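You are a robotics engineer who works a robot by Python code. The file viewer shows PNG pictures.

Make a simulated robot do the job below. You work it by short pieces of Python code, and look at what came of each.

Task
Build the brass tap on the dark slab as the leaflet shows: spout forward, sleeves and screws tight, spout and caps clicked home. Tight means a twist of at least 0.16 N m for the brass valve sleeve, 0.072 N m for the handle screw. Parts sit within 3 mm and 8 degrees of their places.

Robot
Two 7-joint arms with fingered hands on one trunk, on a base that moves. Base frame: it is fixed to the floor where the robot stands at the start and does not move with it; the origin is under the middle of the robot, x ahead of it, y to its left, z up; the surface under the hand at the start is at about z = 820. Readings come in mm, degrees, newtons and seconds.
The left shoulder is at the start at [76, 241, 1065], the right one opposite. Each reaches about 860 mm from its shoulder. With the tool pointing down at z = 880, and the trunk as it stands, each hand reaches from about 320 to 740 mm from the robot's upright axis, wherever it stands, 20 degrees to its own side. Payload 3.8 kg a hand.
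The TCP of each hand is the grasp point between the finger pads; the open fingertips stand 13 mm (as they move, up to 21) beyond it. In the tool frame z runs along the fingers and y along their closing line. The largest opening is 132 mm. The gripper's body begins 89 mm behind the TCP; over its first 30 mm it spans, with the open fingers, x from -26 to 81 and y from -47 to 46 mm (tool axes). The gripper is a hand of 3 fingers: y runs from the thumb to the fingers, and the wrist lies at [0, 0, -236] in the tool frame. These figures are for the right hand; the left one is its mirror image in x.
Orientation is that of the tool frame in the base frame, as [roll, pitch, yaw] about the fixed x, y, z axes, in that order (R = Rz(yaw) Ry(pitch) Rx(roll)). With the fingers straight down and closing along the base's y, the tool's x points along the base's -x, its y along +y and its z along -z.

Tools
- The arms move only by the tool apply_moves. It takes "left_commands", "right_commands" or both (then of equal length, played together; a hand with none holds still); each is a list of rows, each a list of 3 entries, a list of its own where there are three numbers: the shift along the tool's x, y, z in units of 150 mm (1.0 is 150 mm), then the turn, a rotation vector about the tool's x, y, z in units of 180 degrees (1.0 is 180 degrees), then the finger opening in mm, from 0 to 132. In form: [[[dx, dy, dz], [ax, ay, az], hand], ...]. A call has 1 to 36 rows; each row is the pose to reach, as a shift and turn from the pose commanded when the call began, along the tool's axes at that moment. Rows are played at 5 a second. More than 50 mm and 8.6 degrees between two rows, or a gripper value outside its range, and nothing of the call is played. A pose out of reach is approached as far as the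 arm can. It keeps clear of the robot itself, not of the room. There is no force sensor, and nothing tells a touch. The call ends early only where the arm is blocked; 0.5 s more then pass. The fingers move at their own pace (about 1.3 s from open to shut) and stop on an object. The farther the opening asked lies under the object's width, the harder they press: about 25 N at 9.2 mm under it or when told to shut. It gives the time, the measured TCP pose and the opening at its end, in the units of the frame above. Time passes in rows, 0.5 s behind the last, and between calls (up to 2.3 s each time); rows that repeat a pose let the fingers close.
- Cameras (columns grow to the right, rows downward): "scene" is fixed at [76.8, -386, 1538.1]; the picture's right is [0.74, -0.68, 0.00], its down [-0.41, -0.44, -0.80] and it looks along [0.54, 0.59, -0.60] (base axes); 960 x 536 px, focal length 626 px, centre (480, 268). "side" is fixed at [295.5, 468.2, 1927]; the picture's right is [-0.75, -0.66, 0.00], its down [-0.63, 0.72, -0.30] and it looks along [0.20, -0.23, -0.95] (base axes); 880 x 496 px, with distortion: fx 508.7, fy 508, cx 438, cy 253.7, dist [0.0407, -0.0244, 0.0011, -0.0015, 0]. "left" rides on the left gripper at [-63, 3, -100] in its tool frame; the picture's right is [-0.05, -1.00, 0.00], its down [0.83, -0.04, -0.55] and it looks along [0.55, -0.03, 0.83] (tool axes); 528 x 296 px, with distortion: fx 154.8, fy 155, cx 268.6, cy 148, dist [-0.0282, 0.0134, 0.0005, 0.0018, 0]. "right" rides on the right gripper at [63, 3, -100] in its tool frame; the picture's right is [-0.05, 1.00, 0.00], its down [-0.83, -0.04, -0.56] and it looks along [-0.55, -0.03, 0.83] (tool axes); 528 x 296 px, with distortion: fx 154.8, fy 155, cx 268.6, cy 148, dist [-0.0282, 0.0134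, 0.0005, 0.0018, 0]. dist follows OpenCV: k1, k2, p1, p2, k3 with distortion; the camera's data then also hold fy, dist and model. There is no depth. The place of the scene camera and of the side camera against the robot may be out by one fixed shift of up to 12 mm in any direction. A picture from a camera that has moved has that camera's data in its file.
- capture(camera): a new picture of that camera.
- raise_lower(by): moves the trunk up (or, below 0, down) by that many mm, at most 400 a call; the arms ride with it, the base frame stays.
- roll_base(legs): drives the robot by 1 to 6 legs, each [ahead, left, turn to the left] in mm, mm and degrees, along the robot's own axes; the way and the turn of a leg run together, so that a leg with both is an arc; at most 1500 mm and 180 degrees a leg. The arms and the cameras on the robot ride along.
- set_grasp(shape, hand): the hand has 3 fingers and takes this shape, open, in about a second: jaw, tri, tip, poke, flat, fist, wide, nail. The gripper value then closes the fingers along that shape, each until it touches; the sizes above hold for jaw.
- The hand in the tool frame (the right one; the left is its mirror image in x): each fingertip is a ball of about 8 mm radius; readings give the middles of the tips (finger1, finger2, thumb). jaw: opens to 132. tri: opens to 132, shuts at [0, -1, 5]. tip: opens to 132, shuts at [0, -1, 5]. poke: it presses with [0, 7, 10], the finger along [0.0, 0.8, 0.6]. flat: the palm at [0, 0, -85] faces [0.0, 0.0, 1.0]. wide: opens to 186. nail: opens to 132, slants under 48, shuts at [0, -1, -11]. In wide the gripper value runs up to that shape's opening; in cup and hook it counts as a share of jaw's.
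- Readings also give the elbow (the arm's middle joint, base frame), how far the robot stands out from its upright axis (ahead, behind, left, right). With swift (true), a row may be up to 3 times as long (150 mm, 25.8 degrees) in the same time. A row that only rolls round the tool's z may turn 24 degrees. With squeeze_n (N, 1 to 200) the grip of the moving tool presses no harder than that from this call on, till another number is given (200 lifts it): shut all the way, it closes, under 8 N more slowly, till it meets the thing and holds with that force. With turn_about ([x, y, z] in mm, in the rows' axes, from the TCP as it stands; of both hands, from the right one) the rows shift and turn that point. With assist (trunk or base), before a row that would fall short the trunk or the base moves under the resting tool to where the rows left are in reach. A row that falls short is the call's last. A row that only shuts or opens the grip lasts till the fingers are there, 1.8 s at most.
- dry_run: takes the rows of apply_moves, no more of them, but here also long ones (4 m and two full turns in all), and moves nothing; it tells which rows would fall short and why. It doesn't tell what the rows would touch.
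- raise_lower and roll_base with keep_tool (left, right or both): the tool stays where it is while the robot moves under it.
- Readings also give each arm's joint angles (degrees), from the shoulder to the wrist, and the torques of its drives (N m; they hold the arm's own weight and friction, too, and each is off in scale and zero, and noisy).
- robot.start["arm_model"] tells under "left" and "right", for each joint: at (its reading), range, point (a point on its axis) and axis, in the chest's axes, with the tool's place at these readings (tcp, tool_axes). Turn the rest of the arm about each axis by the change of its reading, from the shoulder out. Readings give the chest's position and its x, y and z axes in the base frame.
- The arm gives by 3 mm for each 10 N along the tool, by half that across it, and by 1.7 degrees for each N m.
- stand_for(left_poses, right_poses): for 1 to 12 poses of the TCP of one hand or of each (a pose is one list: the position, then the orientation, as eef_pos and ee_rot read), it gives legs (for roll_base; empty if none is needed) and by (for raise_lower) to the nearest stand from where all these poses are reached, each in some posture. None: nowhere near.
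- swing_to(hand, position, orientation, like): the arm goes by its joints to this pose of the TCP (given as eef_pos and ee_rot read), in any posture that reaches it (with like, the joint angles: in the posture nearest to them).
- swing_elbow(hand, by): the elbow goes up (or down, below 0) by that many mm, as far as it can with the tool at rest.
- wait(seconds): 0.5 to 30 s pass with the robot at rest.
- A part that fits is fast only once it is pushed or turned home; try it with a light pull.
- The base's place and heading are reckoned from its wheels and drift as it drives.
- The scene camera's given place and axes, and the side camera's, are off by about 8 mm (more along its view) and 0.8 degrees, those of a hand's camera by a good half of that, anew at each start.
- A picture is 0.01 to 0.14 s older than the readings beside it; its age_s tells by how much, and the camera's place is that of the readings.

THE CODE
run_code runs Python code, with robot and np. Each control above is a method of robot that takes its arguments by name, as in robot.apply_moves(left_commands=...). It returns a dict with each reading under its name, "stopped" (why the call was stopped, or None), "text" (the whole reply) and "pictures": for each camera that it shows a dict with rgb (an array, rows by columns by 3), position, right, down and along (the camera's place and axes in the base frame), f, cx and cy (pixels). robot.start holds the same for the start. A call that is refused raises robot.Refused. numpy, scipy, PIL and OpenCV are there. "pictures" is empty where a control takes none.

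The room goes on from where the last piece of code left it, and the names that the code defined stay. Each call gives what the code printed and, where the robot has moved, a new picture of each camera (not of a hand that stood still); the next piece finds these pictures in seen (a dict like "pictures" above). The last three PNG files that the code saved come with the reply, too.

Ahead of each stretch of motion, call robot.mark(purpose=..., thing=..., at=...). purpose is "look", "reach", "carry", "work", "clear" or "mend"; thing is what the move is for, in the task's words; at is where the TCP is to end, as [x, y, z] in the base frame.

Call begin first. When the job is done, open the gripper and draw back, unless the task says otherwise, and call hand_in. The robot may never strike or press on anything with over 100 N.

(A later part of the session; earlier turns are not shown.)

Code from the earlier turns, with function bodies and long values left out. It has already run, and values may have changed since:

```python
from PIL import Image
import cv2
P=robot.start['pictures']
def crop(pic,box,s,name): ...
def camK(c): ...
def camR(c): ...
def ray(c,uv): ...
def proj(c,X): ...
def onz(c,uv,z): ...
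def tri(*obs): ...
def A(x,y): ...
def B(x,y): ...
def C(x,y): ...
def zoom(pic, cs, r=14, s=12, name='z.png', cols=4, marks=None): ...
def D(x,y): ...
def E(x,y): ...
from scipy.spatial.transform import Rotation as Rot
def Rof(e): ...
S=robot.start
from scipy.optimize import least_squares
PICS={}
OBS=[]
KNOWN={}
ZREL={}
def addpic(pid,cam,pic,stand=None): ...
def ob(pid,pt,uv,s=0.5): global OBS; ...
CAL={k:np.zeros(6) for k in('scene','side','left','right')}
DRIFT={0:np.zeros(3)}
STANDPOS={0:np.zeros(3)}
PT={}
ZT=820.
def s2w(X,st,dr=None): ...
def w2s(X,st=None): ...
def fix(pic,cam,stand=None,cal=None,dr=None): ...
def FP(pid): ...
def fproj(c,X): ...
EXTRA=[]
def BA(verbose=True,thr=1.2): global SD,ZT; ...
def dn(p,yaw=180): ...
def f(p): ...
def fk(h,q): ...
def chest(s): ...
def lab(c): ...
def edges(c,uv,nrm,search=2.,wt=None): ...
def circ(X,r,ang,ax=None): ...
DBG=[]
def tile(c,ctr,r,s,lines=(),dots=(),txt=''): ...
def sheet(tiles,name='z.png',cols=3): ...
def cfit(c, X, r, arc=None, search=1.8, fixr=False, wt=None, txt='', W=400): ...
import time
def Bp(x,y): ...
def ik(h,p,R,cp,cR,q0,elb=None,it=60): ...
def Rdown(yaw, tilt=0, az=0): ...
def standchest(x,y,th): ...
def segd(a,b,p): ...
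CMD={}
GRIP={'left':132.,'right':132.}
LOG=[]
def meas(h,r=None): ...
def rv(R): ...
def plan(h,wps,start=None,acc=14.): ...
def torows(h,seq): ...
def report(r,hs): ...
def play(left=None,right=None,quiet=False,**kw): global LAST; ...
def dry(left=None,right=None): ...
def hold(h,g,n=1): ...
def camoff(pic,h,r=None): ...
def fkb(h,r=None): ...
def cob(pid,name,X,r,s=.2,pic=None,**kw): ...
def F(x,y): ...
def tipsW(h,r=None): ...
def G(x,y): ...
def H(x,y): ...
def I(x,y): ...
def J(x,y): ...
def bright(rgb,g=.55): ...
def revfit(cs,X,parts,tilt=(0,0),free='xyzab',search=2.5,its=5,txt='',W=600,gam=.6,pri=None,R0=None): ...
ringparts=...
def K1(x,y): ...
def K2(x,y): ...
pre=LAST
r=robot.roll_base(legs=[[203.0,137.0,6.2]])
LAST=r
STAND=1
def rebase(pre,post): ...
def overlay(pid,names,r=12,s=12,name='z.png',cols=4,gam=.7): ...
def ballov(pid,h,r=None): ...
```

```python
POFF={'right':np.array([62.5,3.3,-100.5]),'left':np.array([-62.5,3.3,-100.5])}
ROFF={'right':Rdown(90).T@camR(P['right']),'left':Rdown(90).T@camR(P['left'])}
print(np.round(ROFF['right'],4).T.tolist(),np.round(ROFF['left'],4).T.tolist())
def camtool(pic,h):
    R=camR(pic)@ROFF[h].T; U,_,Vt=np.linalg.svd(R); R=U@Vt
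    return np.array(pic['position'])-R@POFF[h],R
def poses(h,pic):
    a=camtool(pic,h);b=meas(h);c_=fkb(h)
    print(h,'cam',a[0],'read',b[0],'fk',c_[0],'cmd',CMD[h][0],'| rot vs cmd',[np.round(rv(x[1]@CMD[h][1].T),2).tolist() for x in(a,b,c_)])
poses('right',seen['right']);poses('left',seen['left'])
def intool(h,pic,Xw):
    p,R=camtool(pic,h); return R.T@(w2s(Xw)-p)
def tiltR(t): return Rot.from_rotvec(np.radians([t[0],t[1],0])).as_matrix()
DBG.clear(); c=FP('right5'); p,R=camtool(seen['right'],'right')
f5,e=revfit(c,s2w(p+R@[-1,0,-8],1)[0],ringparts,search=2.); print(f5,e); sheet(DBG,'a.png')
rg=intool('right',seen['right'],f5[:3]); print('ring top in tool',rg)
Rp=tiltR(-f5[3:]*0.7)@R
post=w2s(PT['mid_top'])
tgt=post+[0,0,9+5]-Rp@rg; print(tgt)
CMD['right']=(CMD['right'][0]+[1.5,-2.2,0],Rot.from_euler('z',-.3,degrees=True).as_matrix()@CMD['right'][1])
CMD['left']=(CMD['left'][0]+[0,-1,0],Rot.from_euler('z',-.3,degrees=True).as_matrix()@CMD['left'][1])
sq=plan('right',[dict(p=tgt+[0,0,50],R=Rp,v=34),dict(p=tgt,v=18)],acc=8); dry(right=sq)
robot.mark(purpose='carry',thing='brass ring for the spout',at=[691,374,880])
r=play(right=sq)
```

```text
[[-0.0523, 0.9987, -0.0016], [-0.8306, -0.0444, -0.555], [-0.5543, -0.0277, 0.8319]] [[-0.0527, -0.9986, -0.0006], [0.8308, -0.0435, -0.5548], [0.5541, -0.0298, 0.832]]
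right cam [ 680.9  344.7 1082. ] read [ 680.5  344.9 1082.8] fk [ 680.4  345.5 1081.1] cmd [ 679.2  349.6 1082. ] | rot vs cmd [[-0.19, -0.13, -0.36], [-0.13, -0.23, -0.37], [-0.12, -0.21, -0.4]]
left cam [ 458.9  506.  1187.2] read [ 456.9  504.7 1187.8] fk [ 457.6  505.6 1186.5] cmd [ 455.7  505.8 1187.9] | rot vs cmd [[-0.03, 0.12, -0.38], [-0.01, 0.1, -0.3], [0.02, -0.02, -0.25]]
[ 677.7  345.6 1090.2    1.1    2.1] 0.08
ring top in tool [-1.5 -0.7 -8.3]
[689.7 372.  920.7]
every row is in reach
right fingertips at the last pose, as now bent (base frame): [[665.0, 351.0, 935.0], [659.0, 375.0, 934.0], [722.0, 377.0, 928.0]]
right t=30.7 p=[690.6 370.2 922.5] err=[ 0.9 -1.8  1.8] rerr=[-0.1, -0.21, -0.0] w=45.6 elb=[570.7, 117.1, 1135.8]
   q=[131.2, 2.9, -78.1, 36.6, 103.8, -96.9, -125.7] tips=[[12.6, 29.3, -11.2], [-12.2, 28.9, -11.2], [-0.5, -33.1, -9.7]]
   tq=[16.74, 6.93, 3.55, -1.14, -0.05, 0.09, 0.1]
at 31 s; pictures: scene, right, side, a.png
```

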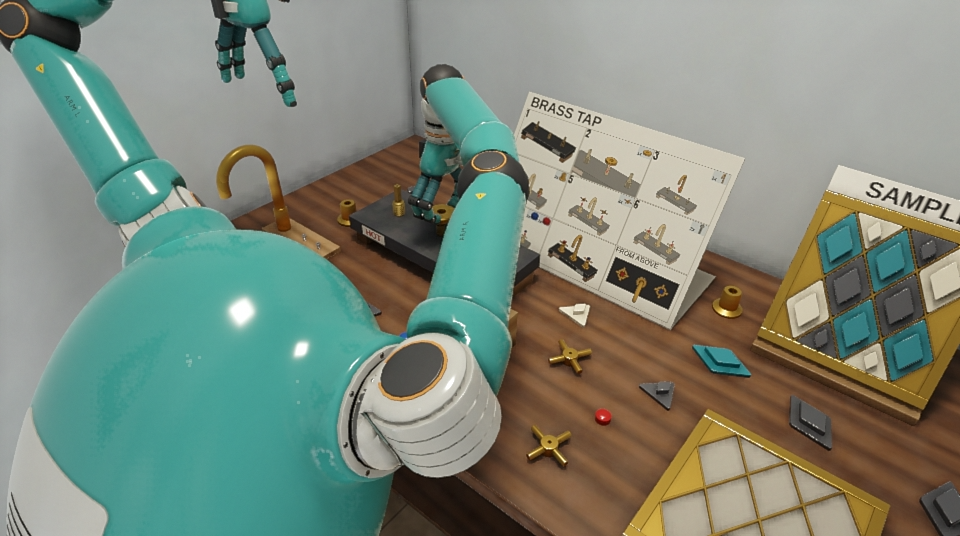

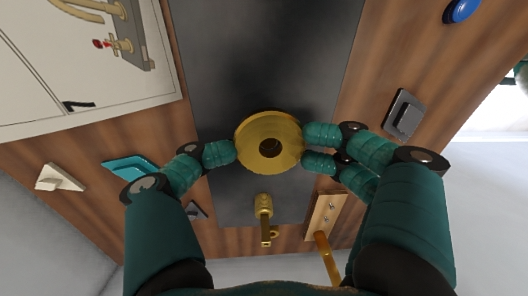

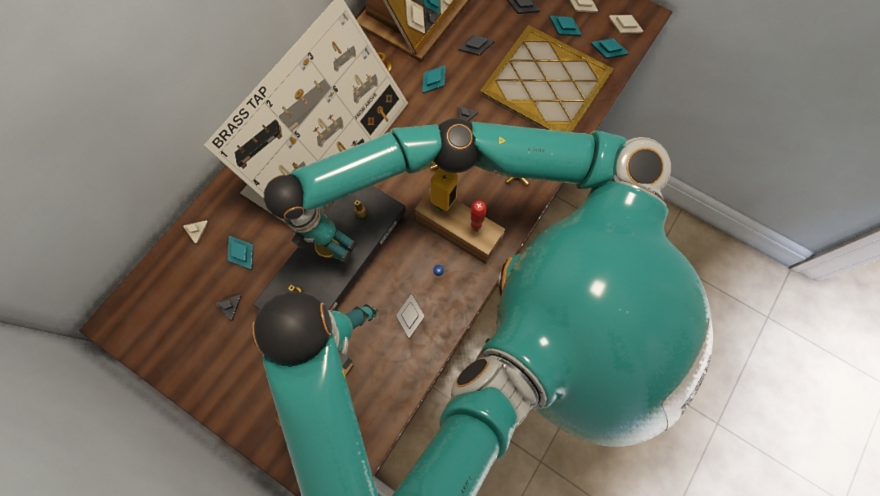

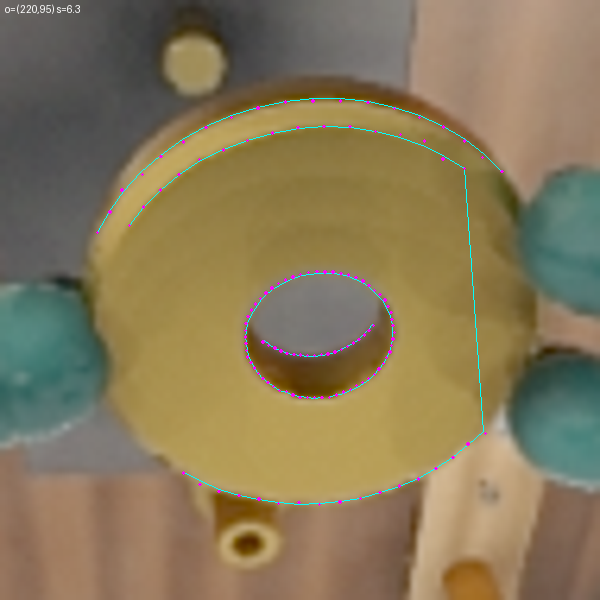

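```python
addpic('right6','right',seen['right']); poses('right',seen['right'])
DBG.clear(); c=FP('right6'); p,R=camtool(seen['right'],'right')
f6,e=revfit(c,s2w(p+R@rg,1)[0],ringparts,search=2.,gam=.45); print(f6,e,'post',PT['mid_top'],intool('right',seen['right'],f6[:3]))
cb=dict(c,rgb=bright(c['rgb'],.45))
DBG.append(tile(cb,(270,147),16,18,[fproj(c,circ(PT['mid_top'],8,np.arange(0,361,6)))]))
DBG.append(tile(cb,(270,147),16,18))
sc6=fix(seen['scene'],'scene'); DBG.append(tile(dict(sc6,rgb=bright(sc6['rgb'],.6)),proj(sc6,PT['mid_top']),24,12,[fproj(sc6,circ(f6[:3],8.4,np.arange(0,361,6))),fproj(sc6,circ(PT['mid_top']-[0,0,35],8,np.arange(0,361,6)))]))
sheet(DBG,'a.png',2)
overlay('right6',['hot_top','sleeveL_top','blue','screw1','screw2','boardc','boardd','slabFL'],name='b.png')
```

```text
right cam [690.4 368.7 922.4] read [690.6 370.2 922.5] fk [689.2 369.5 921.1] cmd [689.7 372.  920.7] | rot vs cmd [[-0.08, -0.27, -0.09], [-0.1, -0.21, -0.0], [-0.11, -0.16, -0.04]]
[686.8 369.9 930.3   0.5   0.9] 0.12 post [686.2 373.  914.9] [-1.6 -0.7 -8. ]
at 31 s; pictures: a.png, b.png
```

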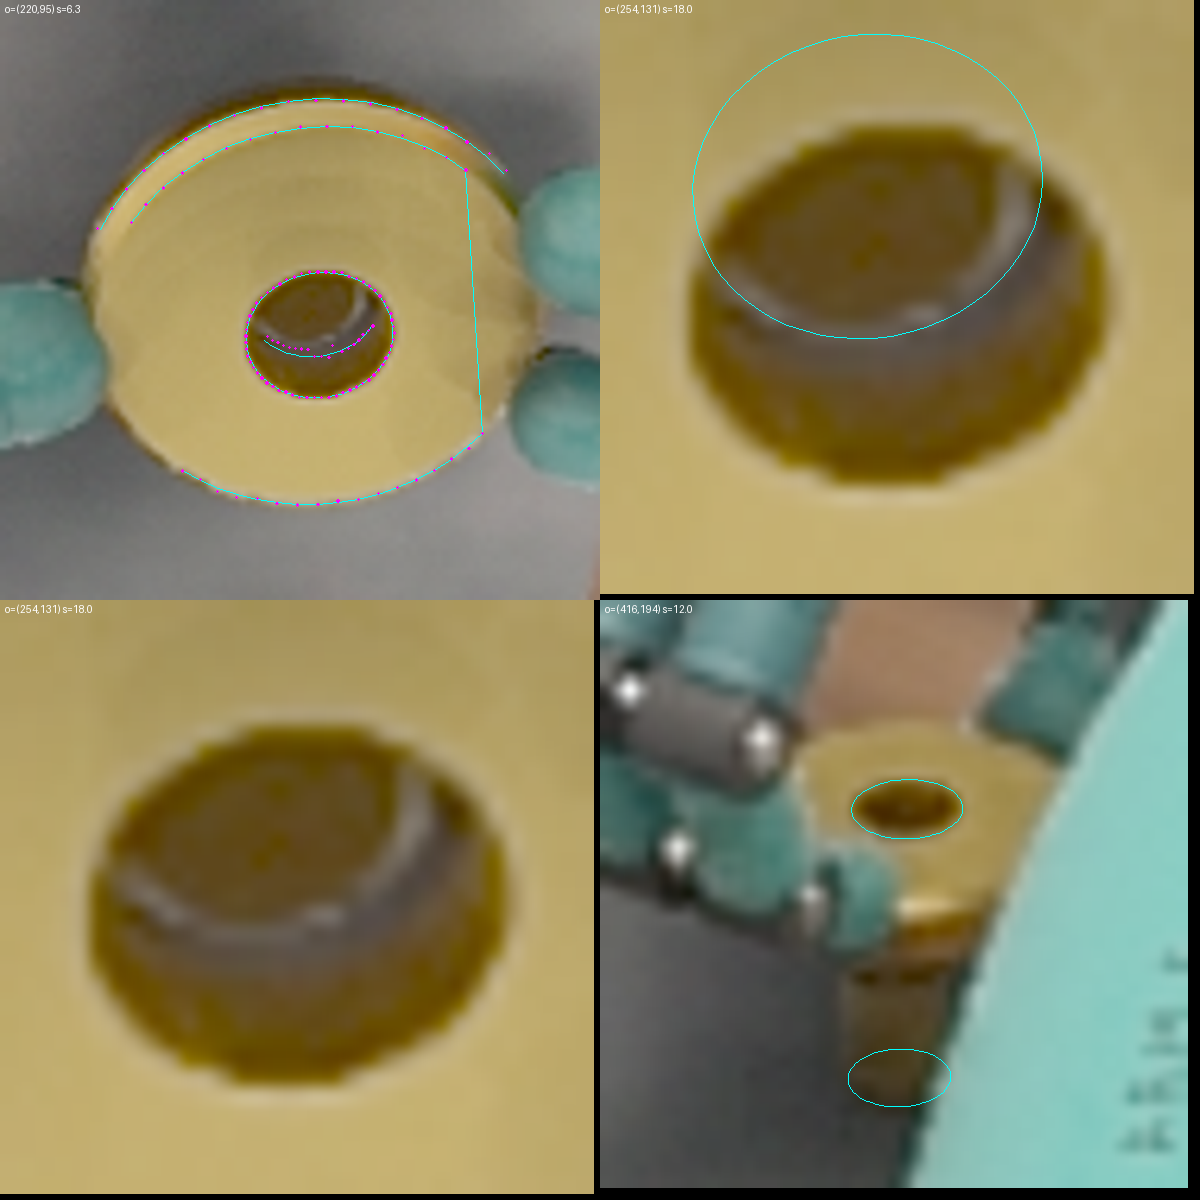

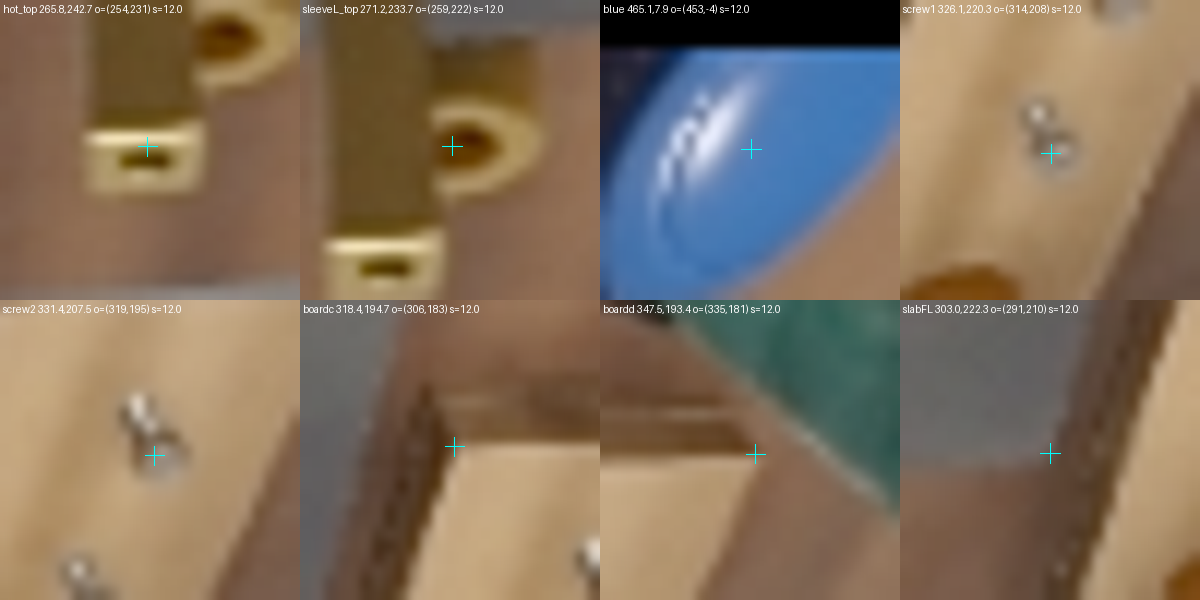

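```python
p,R=CMD['right']; p1=p+[-.4,3.1,-2]
r=play(right=plan('right',[dict(p=p1,v=4,b=1),dict(p=p1+[0,0,-14],v=4)],acc=5))
def shot(h): 
    pic=robot.capture(camera=h)['pictures'][h]; return pic
pic=shot('right'); poses('right',pic); c=fix(pic,'right'); p,R=camtool(pic,'right'); DBG.clear()
f7,e=revfit(c,s2w(p+R@rg,1)[0],[ringparts[i] for i in(0,1,3)],search=2.,gam=.45); print(f7,e,intool('right',pic,f7[:3]))
DBG.append(tile(dict(c,rgb=bright(c['rgb'],.45)),(270,147),16,18,[fproj(c,circ(PT['mid_top'],8,np.arange(0,361,6)))])); sheet(DBG,'a.png',2)
```

```text
right t=32.2 p=[688.5 372.2 905.3] err=[-0.8 -2.9  0.6] rerr=[-0.19, -0.23, -0.1] w=45.6 elb=[567.8, 119.3, 1124.0]
   q=[129.7, 2.0, -78.3, 36.4, 102.7, -95.7, -125.6] tips=[[12.6, 29.3, -11.2], [-12.2, 28.9, -11.2], [-0.5, -33.1, -9.7]]
   tq=[16.15, 6.96, 4.14, -1.09, -0.08, 0.0, 0.08]
right cam [688.6 372.5 905.3] read [688.5 372.2 905.3] fk [688.4 372.6 904.5] cmd [689.3 375.1 904.7] | rot vs cmd [[-0.18, -0.3, 0.03], [-0.19, -0.23, -0.1], [-0.16, -0.15, -0.04]]
[685.  373.6 913.5   0.7   0.1] 0.16 [-1.6 -0.7 -8.4]
at 32 s; pictures: scene, right, side, a.png
```

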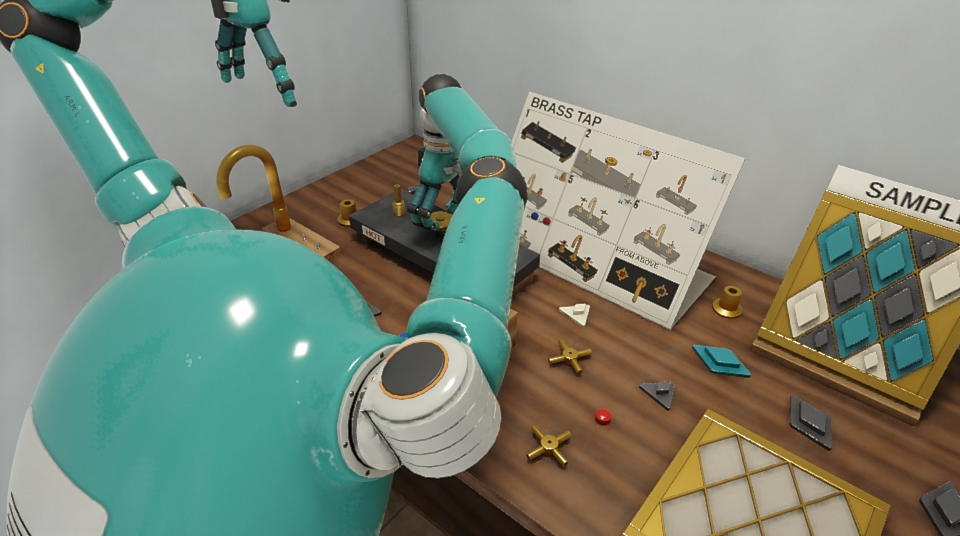

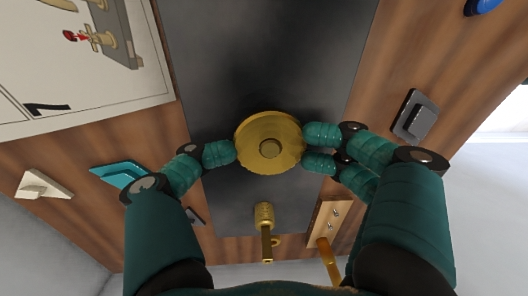

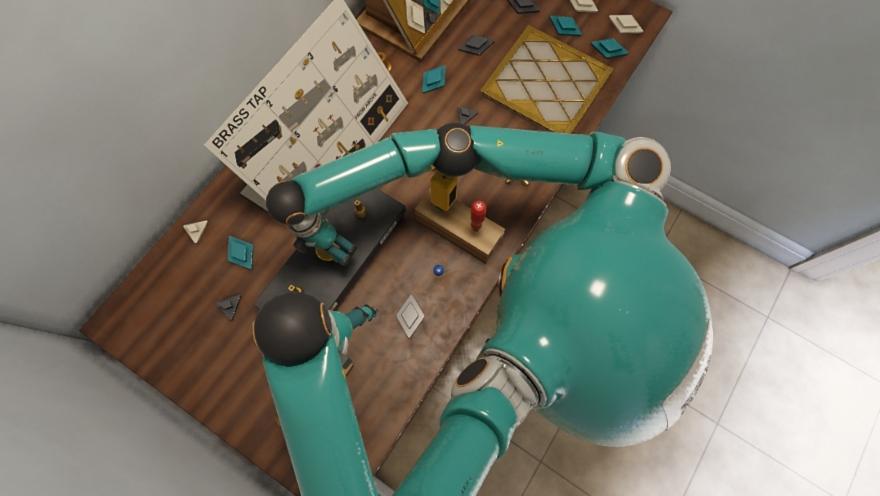

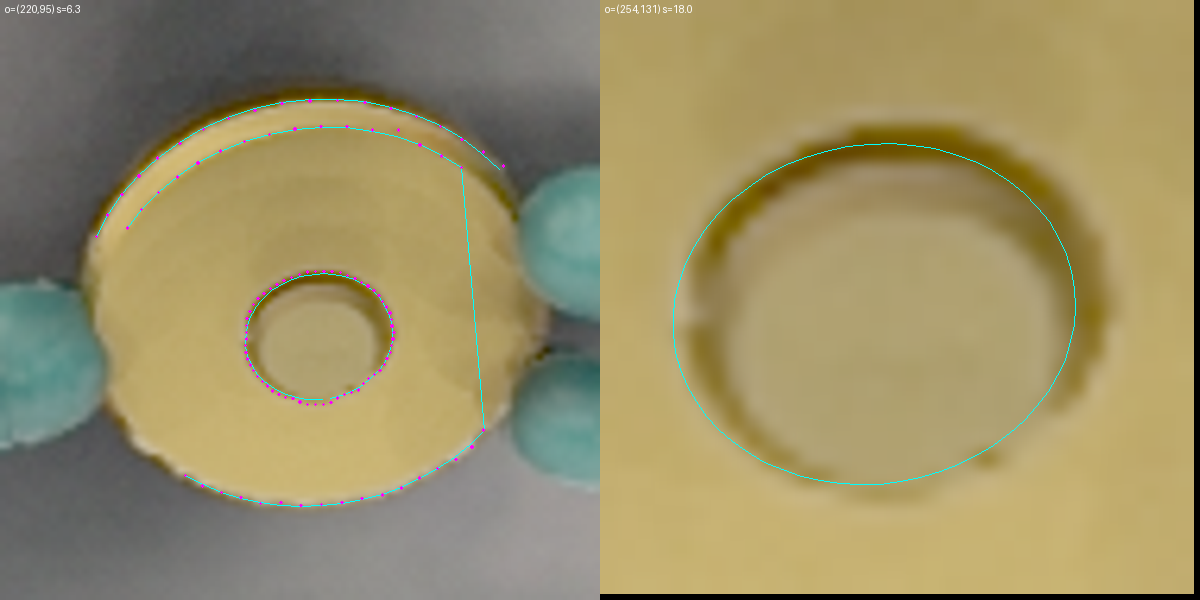

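```python
addpic('right7','right',pic); ob('right7','mid_top',(269.5,150.05),.4)
for n,uv in{'hot_top':(265.6,243.9),'sleeveL_top':(272.4,233.9),'boardc':(318.3,194.4),'boardd':(347.7,193.6),'screw1':(326.2,220.2),'screw2':(331.8,207.4)}.items(): ob('right6',n,uv,.5)
p,R=CMD['right']; p1=p+[0.2,-.3,-23.5]
r=play(right=plan('right',[dict(p=p1,v=7)],acc=5))
robot.mark(purpose='clear',thing='brass ring for the spout',at=[690,360,985])
sq=[(p1+[0,0,2],R,62),(p1+[0,0,7],R,62),(p1+[0,0,14],R,62)]
GRIP['right']=62
sq+=plan('right',[dict(p=p1+[0,0,65],v=25),dict(p=[700,345,990],R=Rdown(188),v=30)],start=sq[-1][:2])
r=play(right=sq)
```

```text
right t=33.5 p=[689.4 372.7 881.7] err=[-0.1 -2.1  0.5] rerr=[-0.19, -0.23, -0.0] w=45.6 elb=[571.7, 117.8, 1112.5]
   q=[127.4, 1.9, -78.8, 37.5, 101.3, -93.9, -125.3] tips=[[12.6, 29.3, -11.2], [-12.2, 28.9, -11.2], [-0.5, -33.1, -9.7]]
   tq=[14.68, 8.3, 3.2, -1.75, -0.39, -0.4, 0.07]
right t=35.8 p=[701.3 342.7 991.3] err=[ 1.3 -2.3  1.3] rerr=[-0.06, -0.31, -0.1] w=61.6 elb=[585.3, 71.4, 1182.6]
   q=[137.6, 13.7, -78.0, 49.6, 106.6, -97.4, -115.6] tips=[[11.7, 39.3, -2.4], [-11.5, 39.1, -1.8], [0.3, -40.6, -2.8]]
   tq=[15.49, 8.15, 4.42, -2.03, 0.03, 0.01, 0.19]
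at 36 s; pictures: scene, right, side
```

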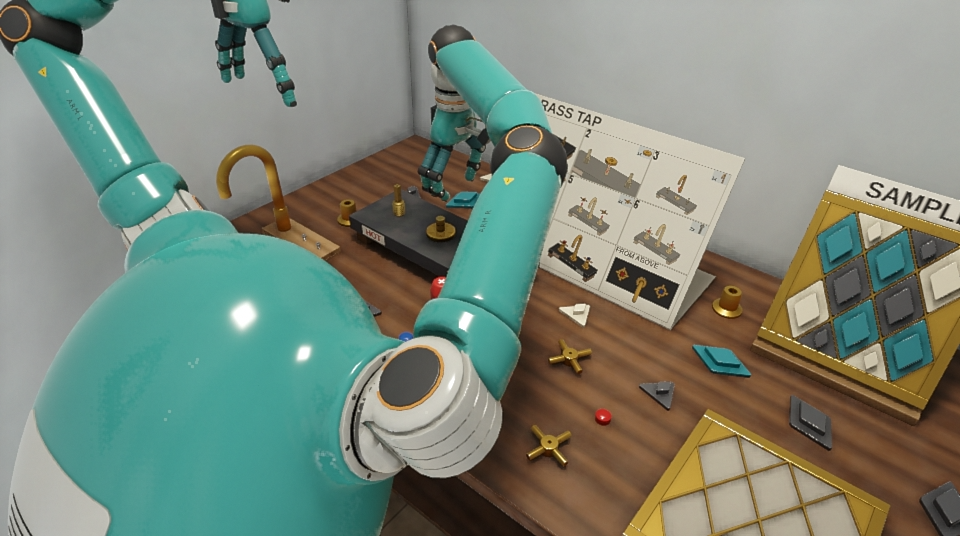

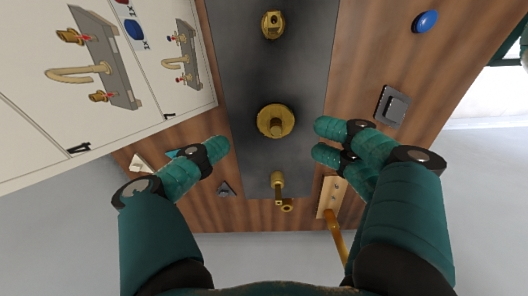

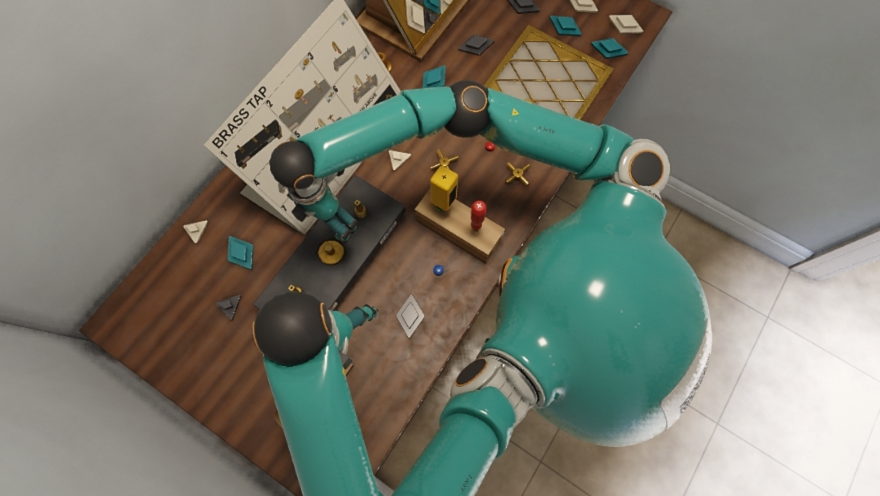

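```python
addpic('right8','right',seen['right']); addpic('scene8','scene',seen['scene']); addpic('side8','side',seen['side']); poses('right',seen['right'])
overlay('right8',['mid_top','cold_top','hot_top','sleeveL_top','screw1','screw2','boardc','boardd'],r=14,s=10,name='a.png')
def rectify(c,corners,W,H_):
    # corners: world TL,TR,BL of the plane
    TL,TR,BL=[np.array(x,float) for x in corners]; u,v=np.meshgrid(np.linspace(0,1,W),np.linspace(0,1,H_))
    X=TL+u.reshape(-1,1)*(TR-TL)+v.reshape(-1,1)*(BL-TL); uv=fproj(c,X).astype(np.float32).reshape(H_,W,2)
    return cv2.remap(c['rgb'],uv[...,0],uv[...,1],cv2.INTER_CUBIC)
TL=PT['leafTL'];BR=PT['leafBR']; dv=np.array([.1366,-.9906,0])*424; BL=BR-dv; TR=TL+dv; print(TL,TR,BL,BR)
Image.fromarray(rectify(FP('right8'),[TL,TL+dv*.5,BL],800,1130)).save('b.png')
Image.fromarray(rectify(FP('right4'),[TL,TR,BL],1300,920)).save('c.png')
```

```text
right cam [701.1 343.  992.3] read [701.3 342.7 991.3] fk [701.2 342.9 990. ] cmd [700. 345. 990.] | rot vs cmd [[0.05, -0.36, -0.02], [-0.06, -0.31, -0.1], [0.04, -0.24, -0.0]]
[ 934.   396.1 1084.3] [ 991.9  -23.9 1084.3] [784.4 381.2 824.3] [842.3 -38.8 824.3]
at 36 s; pictures: a.png, b.png, c.png
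```

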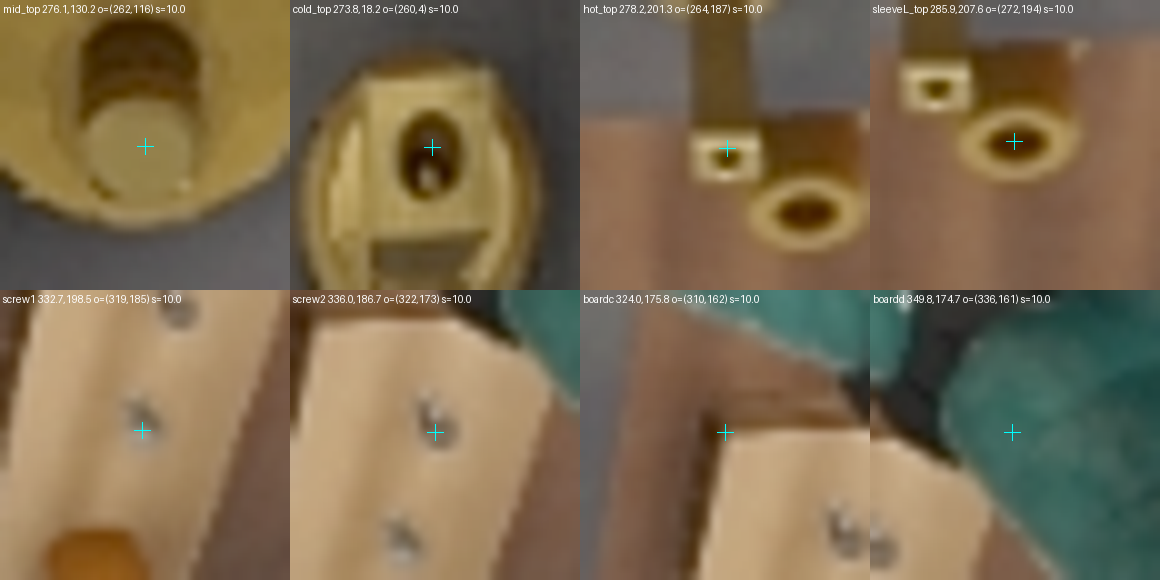

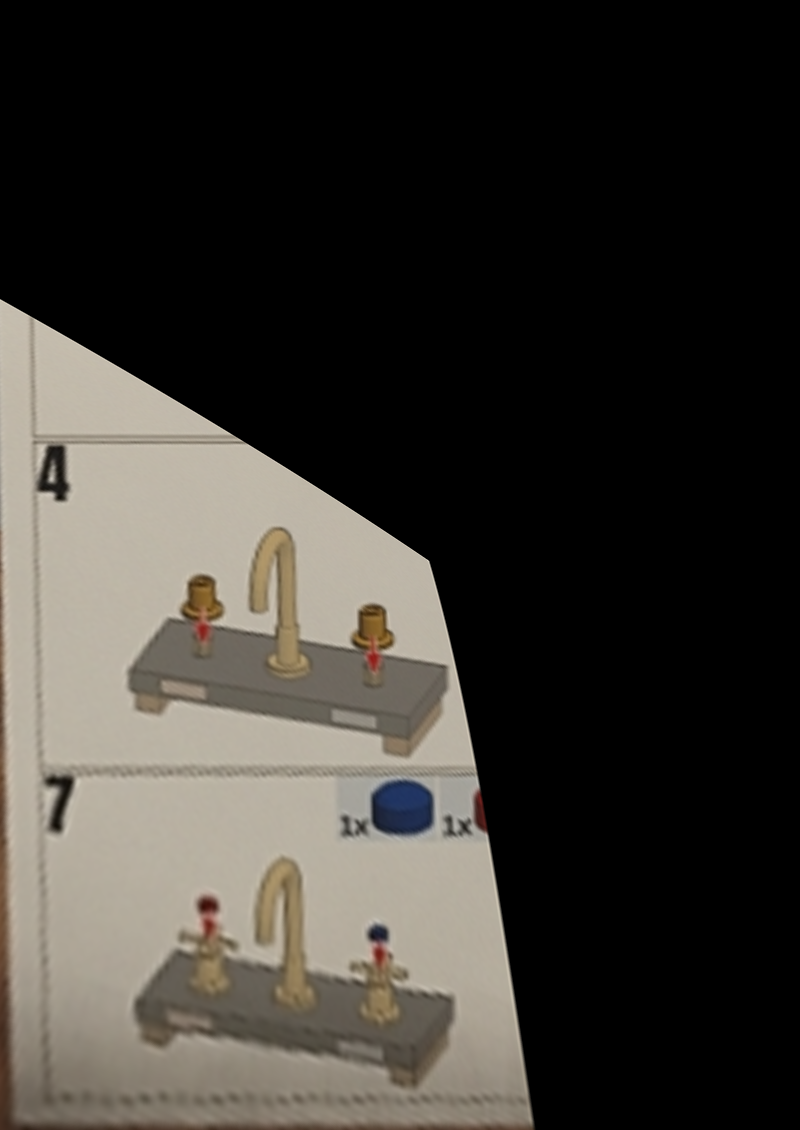

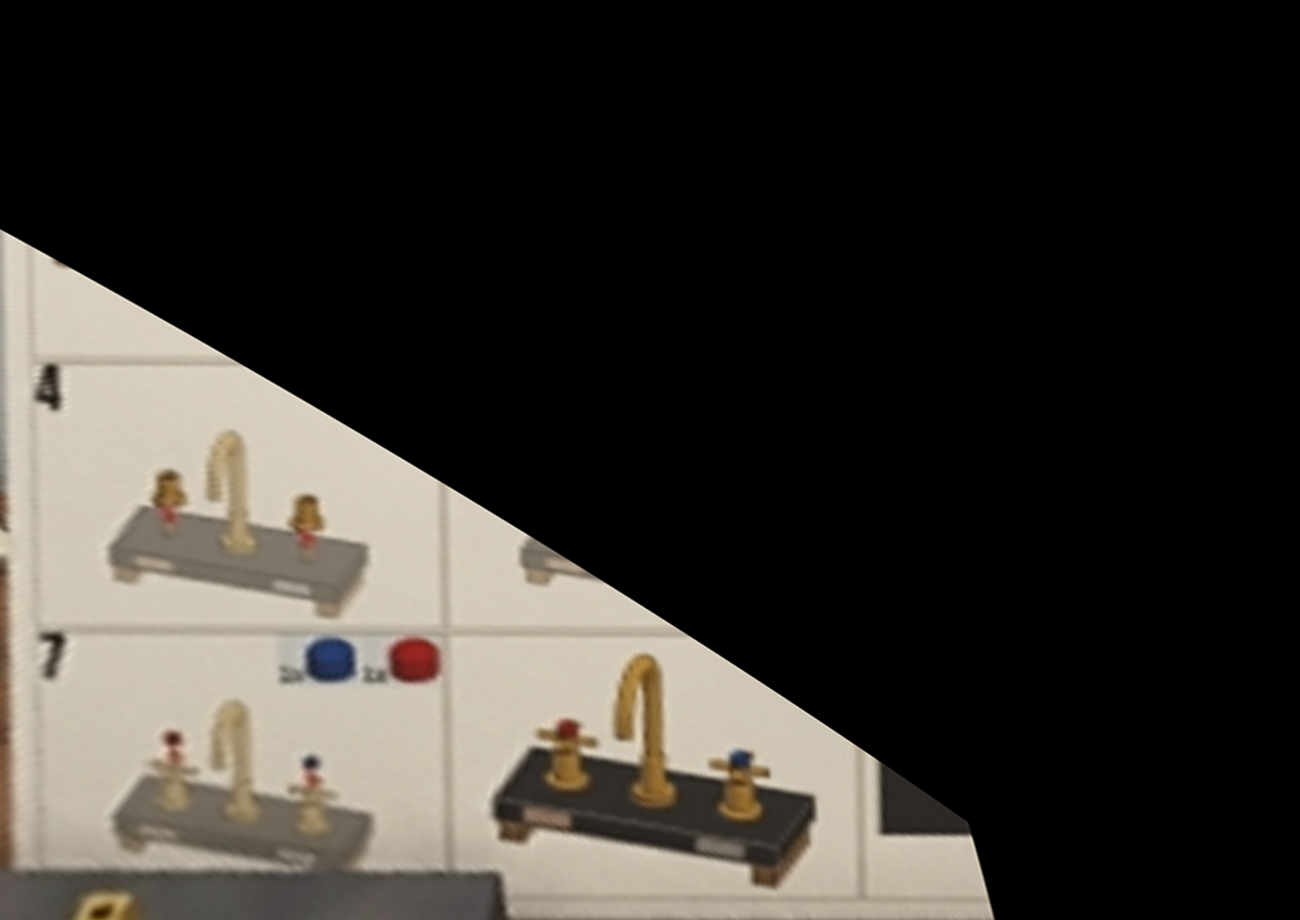

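```python
for n,uv in{'mid_top':(275.4,130.6),'cold_top':(273.5,19.0),'hot_top':(278.2,202.2),'sleeveL_top':(286.2,207.8),'boardc':(324.1,175.7)}.items(): ob('right8',n,uv,.35)
def best(pic,h,r=None):
    p1,R1=camtool(pic,h); p2,R2=meas(h,r); p=(p1+p2)/2; R=R1@Rot.from_rotvec(np.radians(rv(R1.T@R2))/2).as_matrix()
    Rc=R@ROFF[h]; q=dict(pic); q.update(position=p+R@POFF[h],right=Rc[:,0],down=Rc[:,1],along=Rc[:,2],best=True); return q
ALLR=[S,pre]+LOG+[dict(right_eef_pos=[680.5,344.9,1082.8],right_ee_rot=[173.9,0.3,-76.4],left_eef_pos=[456.9,504.7,1187.8],left_ee_rot=[-180.0,-0.1,-174.3])]
for pid,e in PICS.items():
    h=e['cam']
    if h in('left','right') and not e['pic'].get('best'):
        p1=camtool(e['pic'],h)[0]; r=min(ALLR[::-1],key=lambda r:np.linalg.norm(np.array(r[h+'_eef_pos'])-p1))
        if pid=='right2': r=LOG[1]
        if pid in('right0','left0'): r=S
        print(pid,np.array(r[h+'_eef_pos'])-p1); e['pic']=best(e['pic'],h,r)
def addh(pid,h,pic=None,r=None):
    pic=shot(h) if pic is None else pic
    addpic(pid,h,best(pic,h,r)); return FP(pid)
PN={}
def nudge(pic,n):
    R=Rot.from_rotvec(np.radians(n[3:])).as_matrix()@camR(pic); q=dict(pic); q.update(position=pic['position']+n[:3],right=R[:,0],down=R[:,1],along=R[:,2]); return q
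def FP(pid):
    e=PICS[pid]; return fix(nudge(e['pic'],PN[pid]) if pid in PN else e['pic'],e['cam'],e['stand'])
TIPOBS=[]  # (hand, tip in tool frame, uv, sigma)
for o in list(OBS):
    if o[1].startswith('tip') and PICS[o[0]]['cam'] in('left','right'):
        h=PICS[o[0]]['cam']; i=int(o[1][-1]); r=S if o[1][3]=='0' else LOG[0]
        TIPOBS.append((h,np.array(r[h+'_fingertips'][i]),o[2],o[3]*1.2))
OBS=[o for o in OBS if not(o[1].startswith('tip') and PICS[o[0]]['cam'] in('left','right'))]
def toolcam(h,cal=None):
    k=(CAL if cal is None else cal)[h]; R=ROFF[h]; c=dict(P[h]); p=POFF[h]+R@k[:3]; R=R@Rot.from_rotvec(np.radians(k[3:])).as_matrix()
    c.update(position=p,right=R[:,0],down=R[:,1],along=R[:,2]); return c
def BA(verbose=True,thr=1.2):
    global ZT,SD
    names=sorted({o[1] for o in OBS}); ix={n:i for i,n in enumerate(names)}
    for n in names:
        if n not in PT:
            os_=[(FP(o[0]),o[2]) for o in OBS if o[1]==n]
            PT[n]=np.array(KNOWN[n][0],float) if n in KNOWN else (tri(*os_)[0] if len(os_)>1 else onz(*os_[0],ZT+ZREL.get(n,(0,0))[0]))
    cams=list(CAL); sts=[s for s in DRIFT if s!=0]; grp={}
    for o in OBS: grp.setdefault(o[0],[]).append(o)
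    hp=[k for k in grp if PICS[k]['cam'] in('left','right')]
    grp={k:(np.array([ix[o[1]] for o in v]),np.array([o[2] for o in v]),np.array([o[3] for o in v])[:,None]) for k,v in grp.items()}
    o1=25+3*len(sts); o2=o1+6*len(hp)
    x=np.r_[np.concatenate([CAL[c] for c in cams]),ZT,np.concatenate([DRIFT[s] for s in sts]),np.concatenate([PN.get(k,np.zeros(6)) for k in hp]),np.concatenate([PT[n] for n in names])]
    def un(x):
        dr={0:np.zeros(3)}
        for i,s in enumerate(sts): dr[s]=x[25+3*i:28+3*i]
        return {c:x[6*i:6*i+6] for i,c in enumerate(cams)},x[24],dr,{k:x[o1+6*i:o1+6*i+6] for i,k in enumerate(hp)},x[o2:].reshape(-1,3)
    blocks=[]
    def pidx(ii): return (o2+3*np.array(ii)[:,None]+np.arange(3)).ravel().tolist()
    for pid,(ii,uv,s) in grp.items():
        e=PICS[pid]; ci=cams.index(e['cam']); dep=list(range(6*ci,6*ci+6))+pidx(ii)
        if pid in hp:
            dep+=list(range(o1+6*hp.index(pid),o1+6*hp.index(pid)+6))
            if e['stand']: dep+=list(range(25+3*sts.index(e['stand']),28+3*sts.index(e['stand'])))
        def g(x,pid=pid,e=e,ii=ii,uv=uv,s=s):
            cal,zt,dr,pn,X=un(x); pic=nudge(e['pic'],pn[pid]) if pid in pn else e['pic']
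            return ((fproj(fix(pic,e['cam'],e['stand'],cal,dr),X[ii])-uv)/s).ravel()
        blocks.append((g,sorted(set(dep))))
    sg=np.r_[np.concatenate([[8,8,10,.6,.6,.6] if c in('scene','side') else [3,3,4.5,.4,.4,.4] for c in cams]),6,np.tile([8,8,.8],len(sts)),np.tile([.55,.55,.55,.06,.06,.06],len(hp))]; mu=np.zeros(o2); mu[24]=820
    blocks.append((lambda x:(x[:o2]-mu)/sg,list(range(o2))))
    def gt(x):
        cal=un(x)[0]; tc={h:toolcam(h,cal) for h in('left','right')}
        return np.concatenate([(fproj(tc[h],t[None])[0]-uv)/s for h,t,uv,s in TIPOBS])
    blocks.append((gt,list(range(12,24))))
    def gx(x):
        cal,zt,dr,pn,X=un(x); r=[]
        for n,(K,s,st) in KNOWN.items():
            if n in ix: r.append((X[ix[n]]-(s2w(K,st,dr)[0] if st else K))/s)
        for n,(h,s) in ZREL.items():
            if n in ix: r.append([(X[ix[n]][2]-zt-h)/s])
        for g in EXTRA: r.append(np.atleast_1d(g(lambda n:X[ix[n]])))
        return np.concatenate(r)
    blocks.append((gx,list(range(24,o1))+list(range(o2,len(x)))))
    for it in range(5):
        Js=[];rs=[]
        for g,dep in blocks:
            r0=g(x); Jb=np.zeros((len(r0),len(x)))
            for j in dep:
                xx=x.copy(); xx[j]+=1e-3; Jb[:,j]=(g(xx)-r0)/1e-3
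            Js.append(Jb); rs.append(r0)
        Jm=np.vstack(Js); r=np.concatenate(rs); w=1/np.sqrt(1+(r/2)**2); Hs=Jm.T@(Jm*w[:,None])+1e-6*np.eye(len(x)); dx=-np.linalg.solve(Hs,Jm.T@(w*r)); x=x+dx
        if np.abs(dx).max()<.03: break
    cal,ZT,dr,pn,X=un(x); CAL.update(cal); DRIFT.update(dr); PN.update(pn)
    for n in names: PT[n]=X[ix[n]]
    sdv=np.sqrt(np.diag(np.linalg.inv(Hs))); SD={n:sdv[o2:].reshape(-1,3)[ix[n]] for n in names}
    if verbose:
        for i,c in enumerate(cams): print(c,np.round(CAL[c],2).tolist(),'sd',np.round(sdv[6*i:6*i+6],2).tolist())
        print('ZT',round(ZT,1),round(sdv[24],1),{s:np.round(DRIFT[s],2).tolist() for s in sts},'chi2',round(r@r),'n',len(r)-len(x))
        for o in OBS:
            e=proj(FP(o[0]),PT[o[1]])-o[2]
            if np.linalg.norm(e)>max(thr,2.2*o[3]): print('  res',o[0],o[1],e)
EXTRA.append(lambda X:((X('hot_top')+X('cold_top'))[:2]/2-X('mid_top')[:2])/.15)
t0=time.time(); BA(); print(time.time()-t0)
def show(*ns):
    for n in ns: print(n,'w',PT[n],'sd',SD[n],'stand',w2s(PT[n]))
show('hot_top','mid_top','cold_top','sp_tip','sleeveL_top','sleeveR','screw1','screw2','boardc','slabFL')
```

```text
right0 [-0.2 -0.7 -0.8]
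left0 [ 1.6 -1.   1.3]
right1 [-0.8  0.6 -0.4]
right2 [-0.5 -0.2 -0.5]
right3 [-0.5  0.2 -0.3]
right4 [-0.8  2.   0.4]
right5 [-0.4  0.2  0.8]
left5 [-1.3 -0.8  0.5]
right6 [0.2 1.5 0.1]
right7 [-0.1 -0.3  0. ]
right8 [ 0.2 -0.3 -1. ]
scene [-3.33, -0.56, -1.16, -0.41, 0.7, -0.33] sd [2.12, 1.75, 1.38, 0.11, 0.14, 0.09]
side [3.43, 4.79, -2.82, -0.15, -0.21, 0.25] sd [2.6, 2.46, 2.05, 0.13, 0.13, 0.14]
left [-1.06, -1.61, 8.28, 0.04, -0.21, -0.47] sd [0.8, 0.76, 0.81, 0.17, 0.16, 0.15]
right [-2.13, 1.07, -0.81, -0.34, -0.05, 0.36] sd [0.39, 0.35, 0.54, 0.07, 0.1, 0.11]
ZT 821.0 0.8 {1: [-4.09, -1.56, 0.13]} chi2 164 n 253
  res scene0 slabFL [-0.2  1.2]
  res side0 slabFL [-1.3 -0.9]
  res right0 blkb [-1.5 -0.2]
  res right0 triC [-1.4 -1.5]
0.9455947875976562
hot_top w [672.  482.9 942.1] sd [1.1 1.2 0.8] stand [676.8 483.4 942.1]
mid_top w [686.6 373.7 914.9] sd [0.9 1.  0.8] stand [691.2 374.1 914.9]
cold_top w [701.3 264.5 942.1] sd [0.8 0.9 0.8] stand [705.6 264.8 942.1]
sp_tip w [407.3 637.2 954.9] sd [1.6 1.9 1.6] stand [412.5 638.3 954.9]
sleeveL_top w [633.1 609.3 862.5] sd [1.4 1.5 1.1] stand [638.2 609.8 862.5]
sleeveR w [964.8 -74.2 862.5] sd [2.3 1.5 1.2] stand [968.4 -74.4 862.5]
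screw1 w [516.5 588.2 844.1] sd [1.3 1.2 1.1] stand [521.6 589.  844.1]
screw2 w [522.3 545.5 844.1] sd [1.3 1.2 1.1] stand [527.3 546.3 844.1]
boardc w [555.2 522.4 834. ] sd [1.2 1.1 1. ] stand [560.1 523.1 834. ]
slabFL w [594.3 539.8 880.6] sd [1.4 1.5 1.4] stand [599.3 540.4 880.6]
at 36 s; pictures: none, as the robot has not moved
```

```python
def spline_pts(base,phi,L,Ra,drop,s,tl=(0,0)):
    # s: list of ('v',z) ('a',deg) ('d',mm)
    Rm=tiltR(tl)@Rot.from_euler('z',phi,degrees=True).as_matrix(); Pn=[];Tn=[]
    for k,v in s:
        if k=='v': Pn.append([0,0,v]);Tn.append([0,0,1])
        elif k=='a': a=np.radians(v); Pn.append([Ra-Ra*np.cos(a),0,L+Ra*np.sin(a)]);Tn.append([np.sin(a),0,np.cos(a)])
        else: Pn.append([2*Ra,0,L-v]);Tn.append([0,0,-1])
    return base+np.array(Pn,float)@Rm.T,np.array(Tn,float)@Rm.T
SP=dict(x=505.,y=651.,z=834.,phi=188.,L=150.,Ra=49.,rt=10.,rc=13.,a=0.,b=0.)
def spsil(c,m,s,sg):
    Pn,Tn=spline_pts(np.array([m['x'],m['y'],m['z']]),m['phi'],m['L'],m['Ra'],0,s,(m['a'],m['b'])); v=Pn-c['position']; n=np.cross(Tn,v); n/=np.linalg.norm(n,axis=1)[:,None]
    r=np.array([m['rc'] if(k=='v' and x<42) else m['rt'] for k,x in s])[:,None]
    uv=fproj(c,Pn+sg*n*r); t=fproj(c,Pn+sg*n*r+Tn*.5)-uv; nn=np.c_[t[:,1],-t[:,0]]; nn/=np.linalg.norm(nn,axis=1)[:,None]; nn*=np.sign(((uv-fproj(c,Pn))*nn).sum(1))[:,None]
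    return uv,nn
def spfit(views,m,free,search=3,its=6,W=560,wt=None):
    m=dict(m)
    for it in range(its):
        data=[]
        for c,s in views:
            for sg in(1,-1):
                uv,n=spsil(c,m,s,sg); d,g=edges(c,uv,n,search if it<3 else 1.3,wt); data.append((c,s,sg,uv+n*d[:,None],n,np.minimum(g/np.median(g),1)))
        def f(q):
            mm=dict(m);mm.update(zip(free,q)); return np.concatenate([w*((spsil(c,mm,s,sg)[0]-tg)*n).sum(1) for c,s,sg,tg,n,w in data])
        rs=least_squares(f,[m[k] for k in free],loss='cauchy',f_scale=.4); m.update(zip(free,rs.x))
    for c,s in views:
        Ls=[spsil(c,m,s,sg)[0] for sg in(1,-1)]; al=np.vstack(Ls); u=(al.min(0)+al.max(0))/2; rr=int(np.abs(al-u).max()*1.2+8)
        DBG.append(tile(dict(c,rgb=bright(c['rgb'],.8)),u,rr,W/(2*rr+1),Ls,np.vstack([d[3] for d in data if d[0] is c])))
    print({k:round(float(v),1) for k,v in m.items()},round(float(np.median(np.abs(rs.fun))),2)); return m
col=[('v',z) for z in np.arange(8,38,3.)]; vert=[('v',z) for z in np.arange(52,148,4.)]; arc=lambda a,b:[('a',x) for x in np.arange(a,b+.1,5.)]; dr_=[('d',x) for x in(4,8,12,16,20)]
DBG.clear()
SP=spfit([(FP('scene8'),col+vert+arc(0,180)+dr_),(FP('right4'),col+vert+arc(0,180)+dr_),(FP('right5'),col[4:]+vert+arc(0,180)+dr_),(FP('side0'),arc(30,150))],SP,['x','y','phi','L','Ra','rt','rc'])
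sheet(DBG,'a.png',2)
```

```text
{'x': 506.1, 'y': 652.5, 'z': 834.0, 'phi': 188.0, 'L': 139.0, 'Ra': 50.5, 'rt': 10.0, 'rc': 13.6, 'a': 0.0, 'b': 0.0} 0.21
at 36 s; pictures: a.png
```

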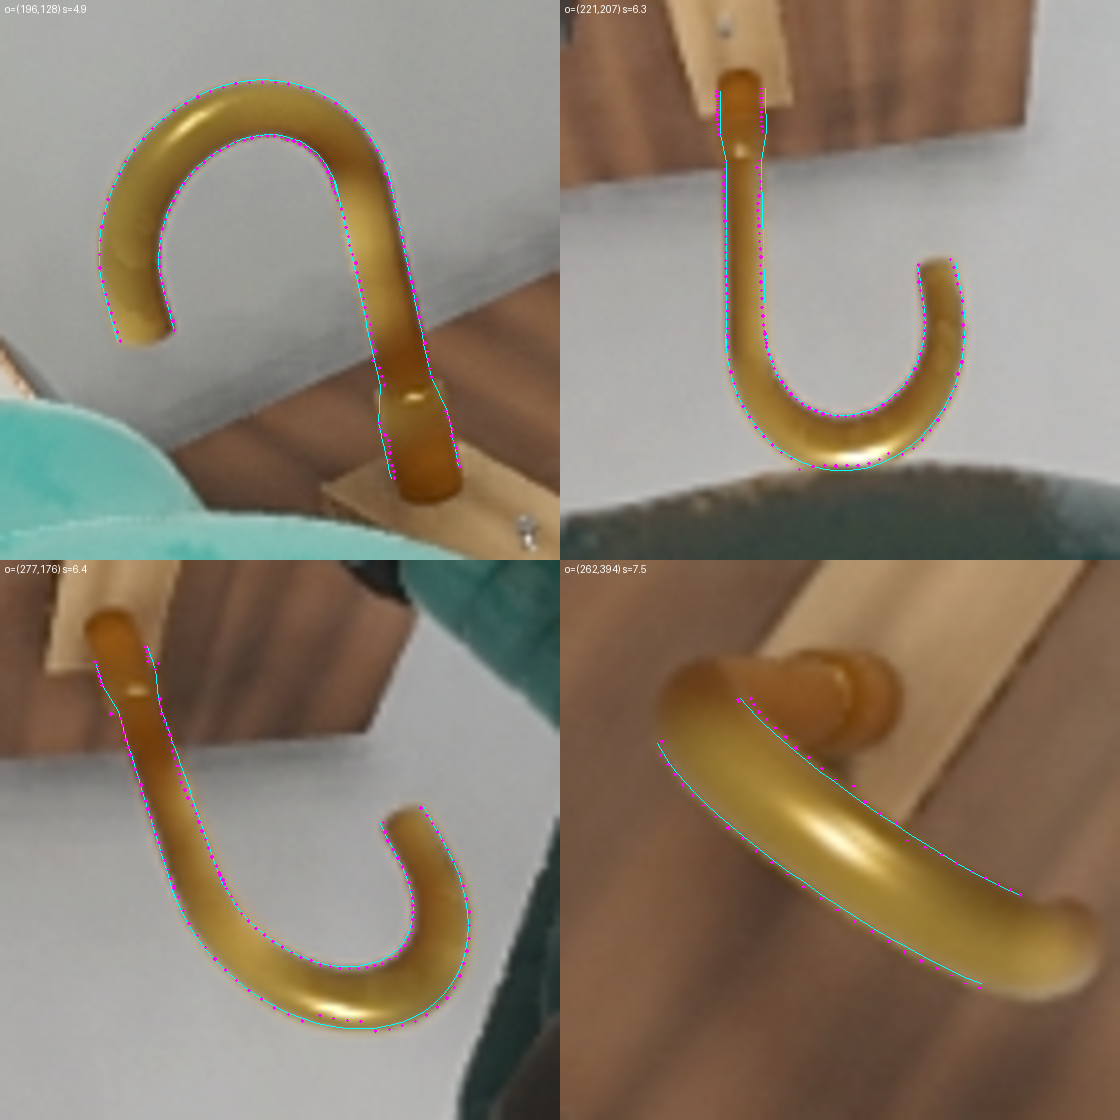

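```python
robot.mark(purpose='clear',thing='brass ring for the spout',at=[712,235,985])
LAST=robot.set_grasp(shape='jaw',hand='right'); GRIP['right']=132
CMD['right']=(CMD['right'][0]+[.7,-1.5,.8],CMD['right'][1])
CMD['left']=(np.array([457.8,505.3,1187.4]),Rot.from_euler('z',5.7,degrees=True).as_matrix()@Rdown(90))
spb=w2s([SP['x'],SP['y'],834]); print(spb)
robot.mark(purpose='reach',thing='spout',at=[spb[0],spb[1],962])
sl=plan('left',[dict(p=[spb[0]-2,spb[1]-12,1110],R=Rdown(97.7),g=60,b=40),dict(p=[spb[0],spb[1],1060])])
sr=plan('right',[dict(p=[712,235,988],g=70,v=25)])
dry(sl,sr); r=play(sl,sr,squeeze_n=200)
```

```text
[511.4 653.3 834. ]
Traceback (most recent call last):
  File "code41", line 10, in <module>
    dry(sl,sr); r=play(sl,sr,squeeze_n=200)
    ~~~^^^^^^^
  File "code10", line 65, in dry
    print(robot.dry_run(**kw)['text'])
          ~~~~~~~~~~~~~^^^^^^
Refused: give rows for one hand, or as many for the one as for the other
at 37 s; pictures: scene, right, side
```

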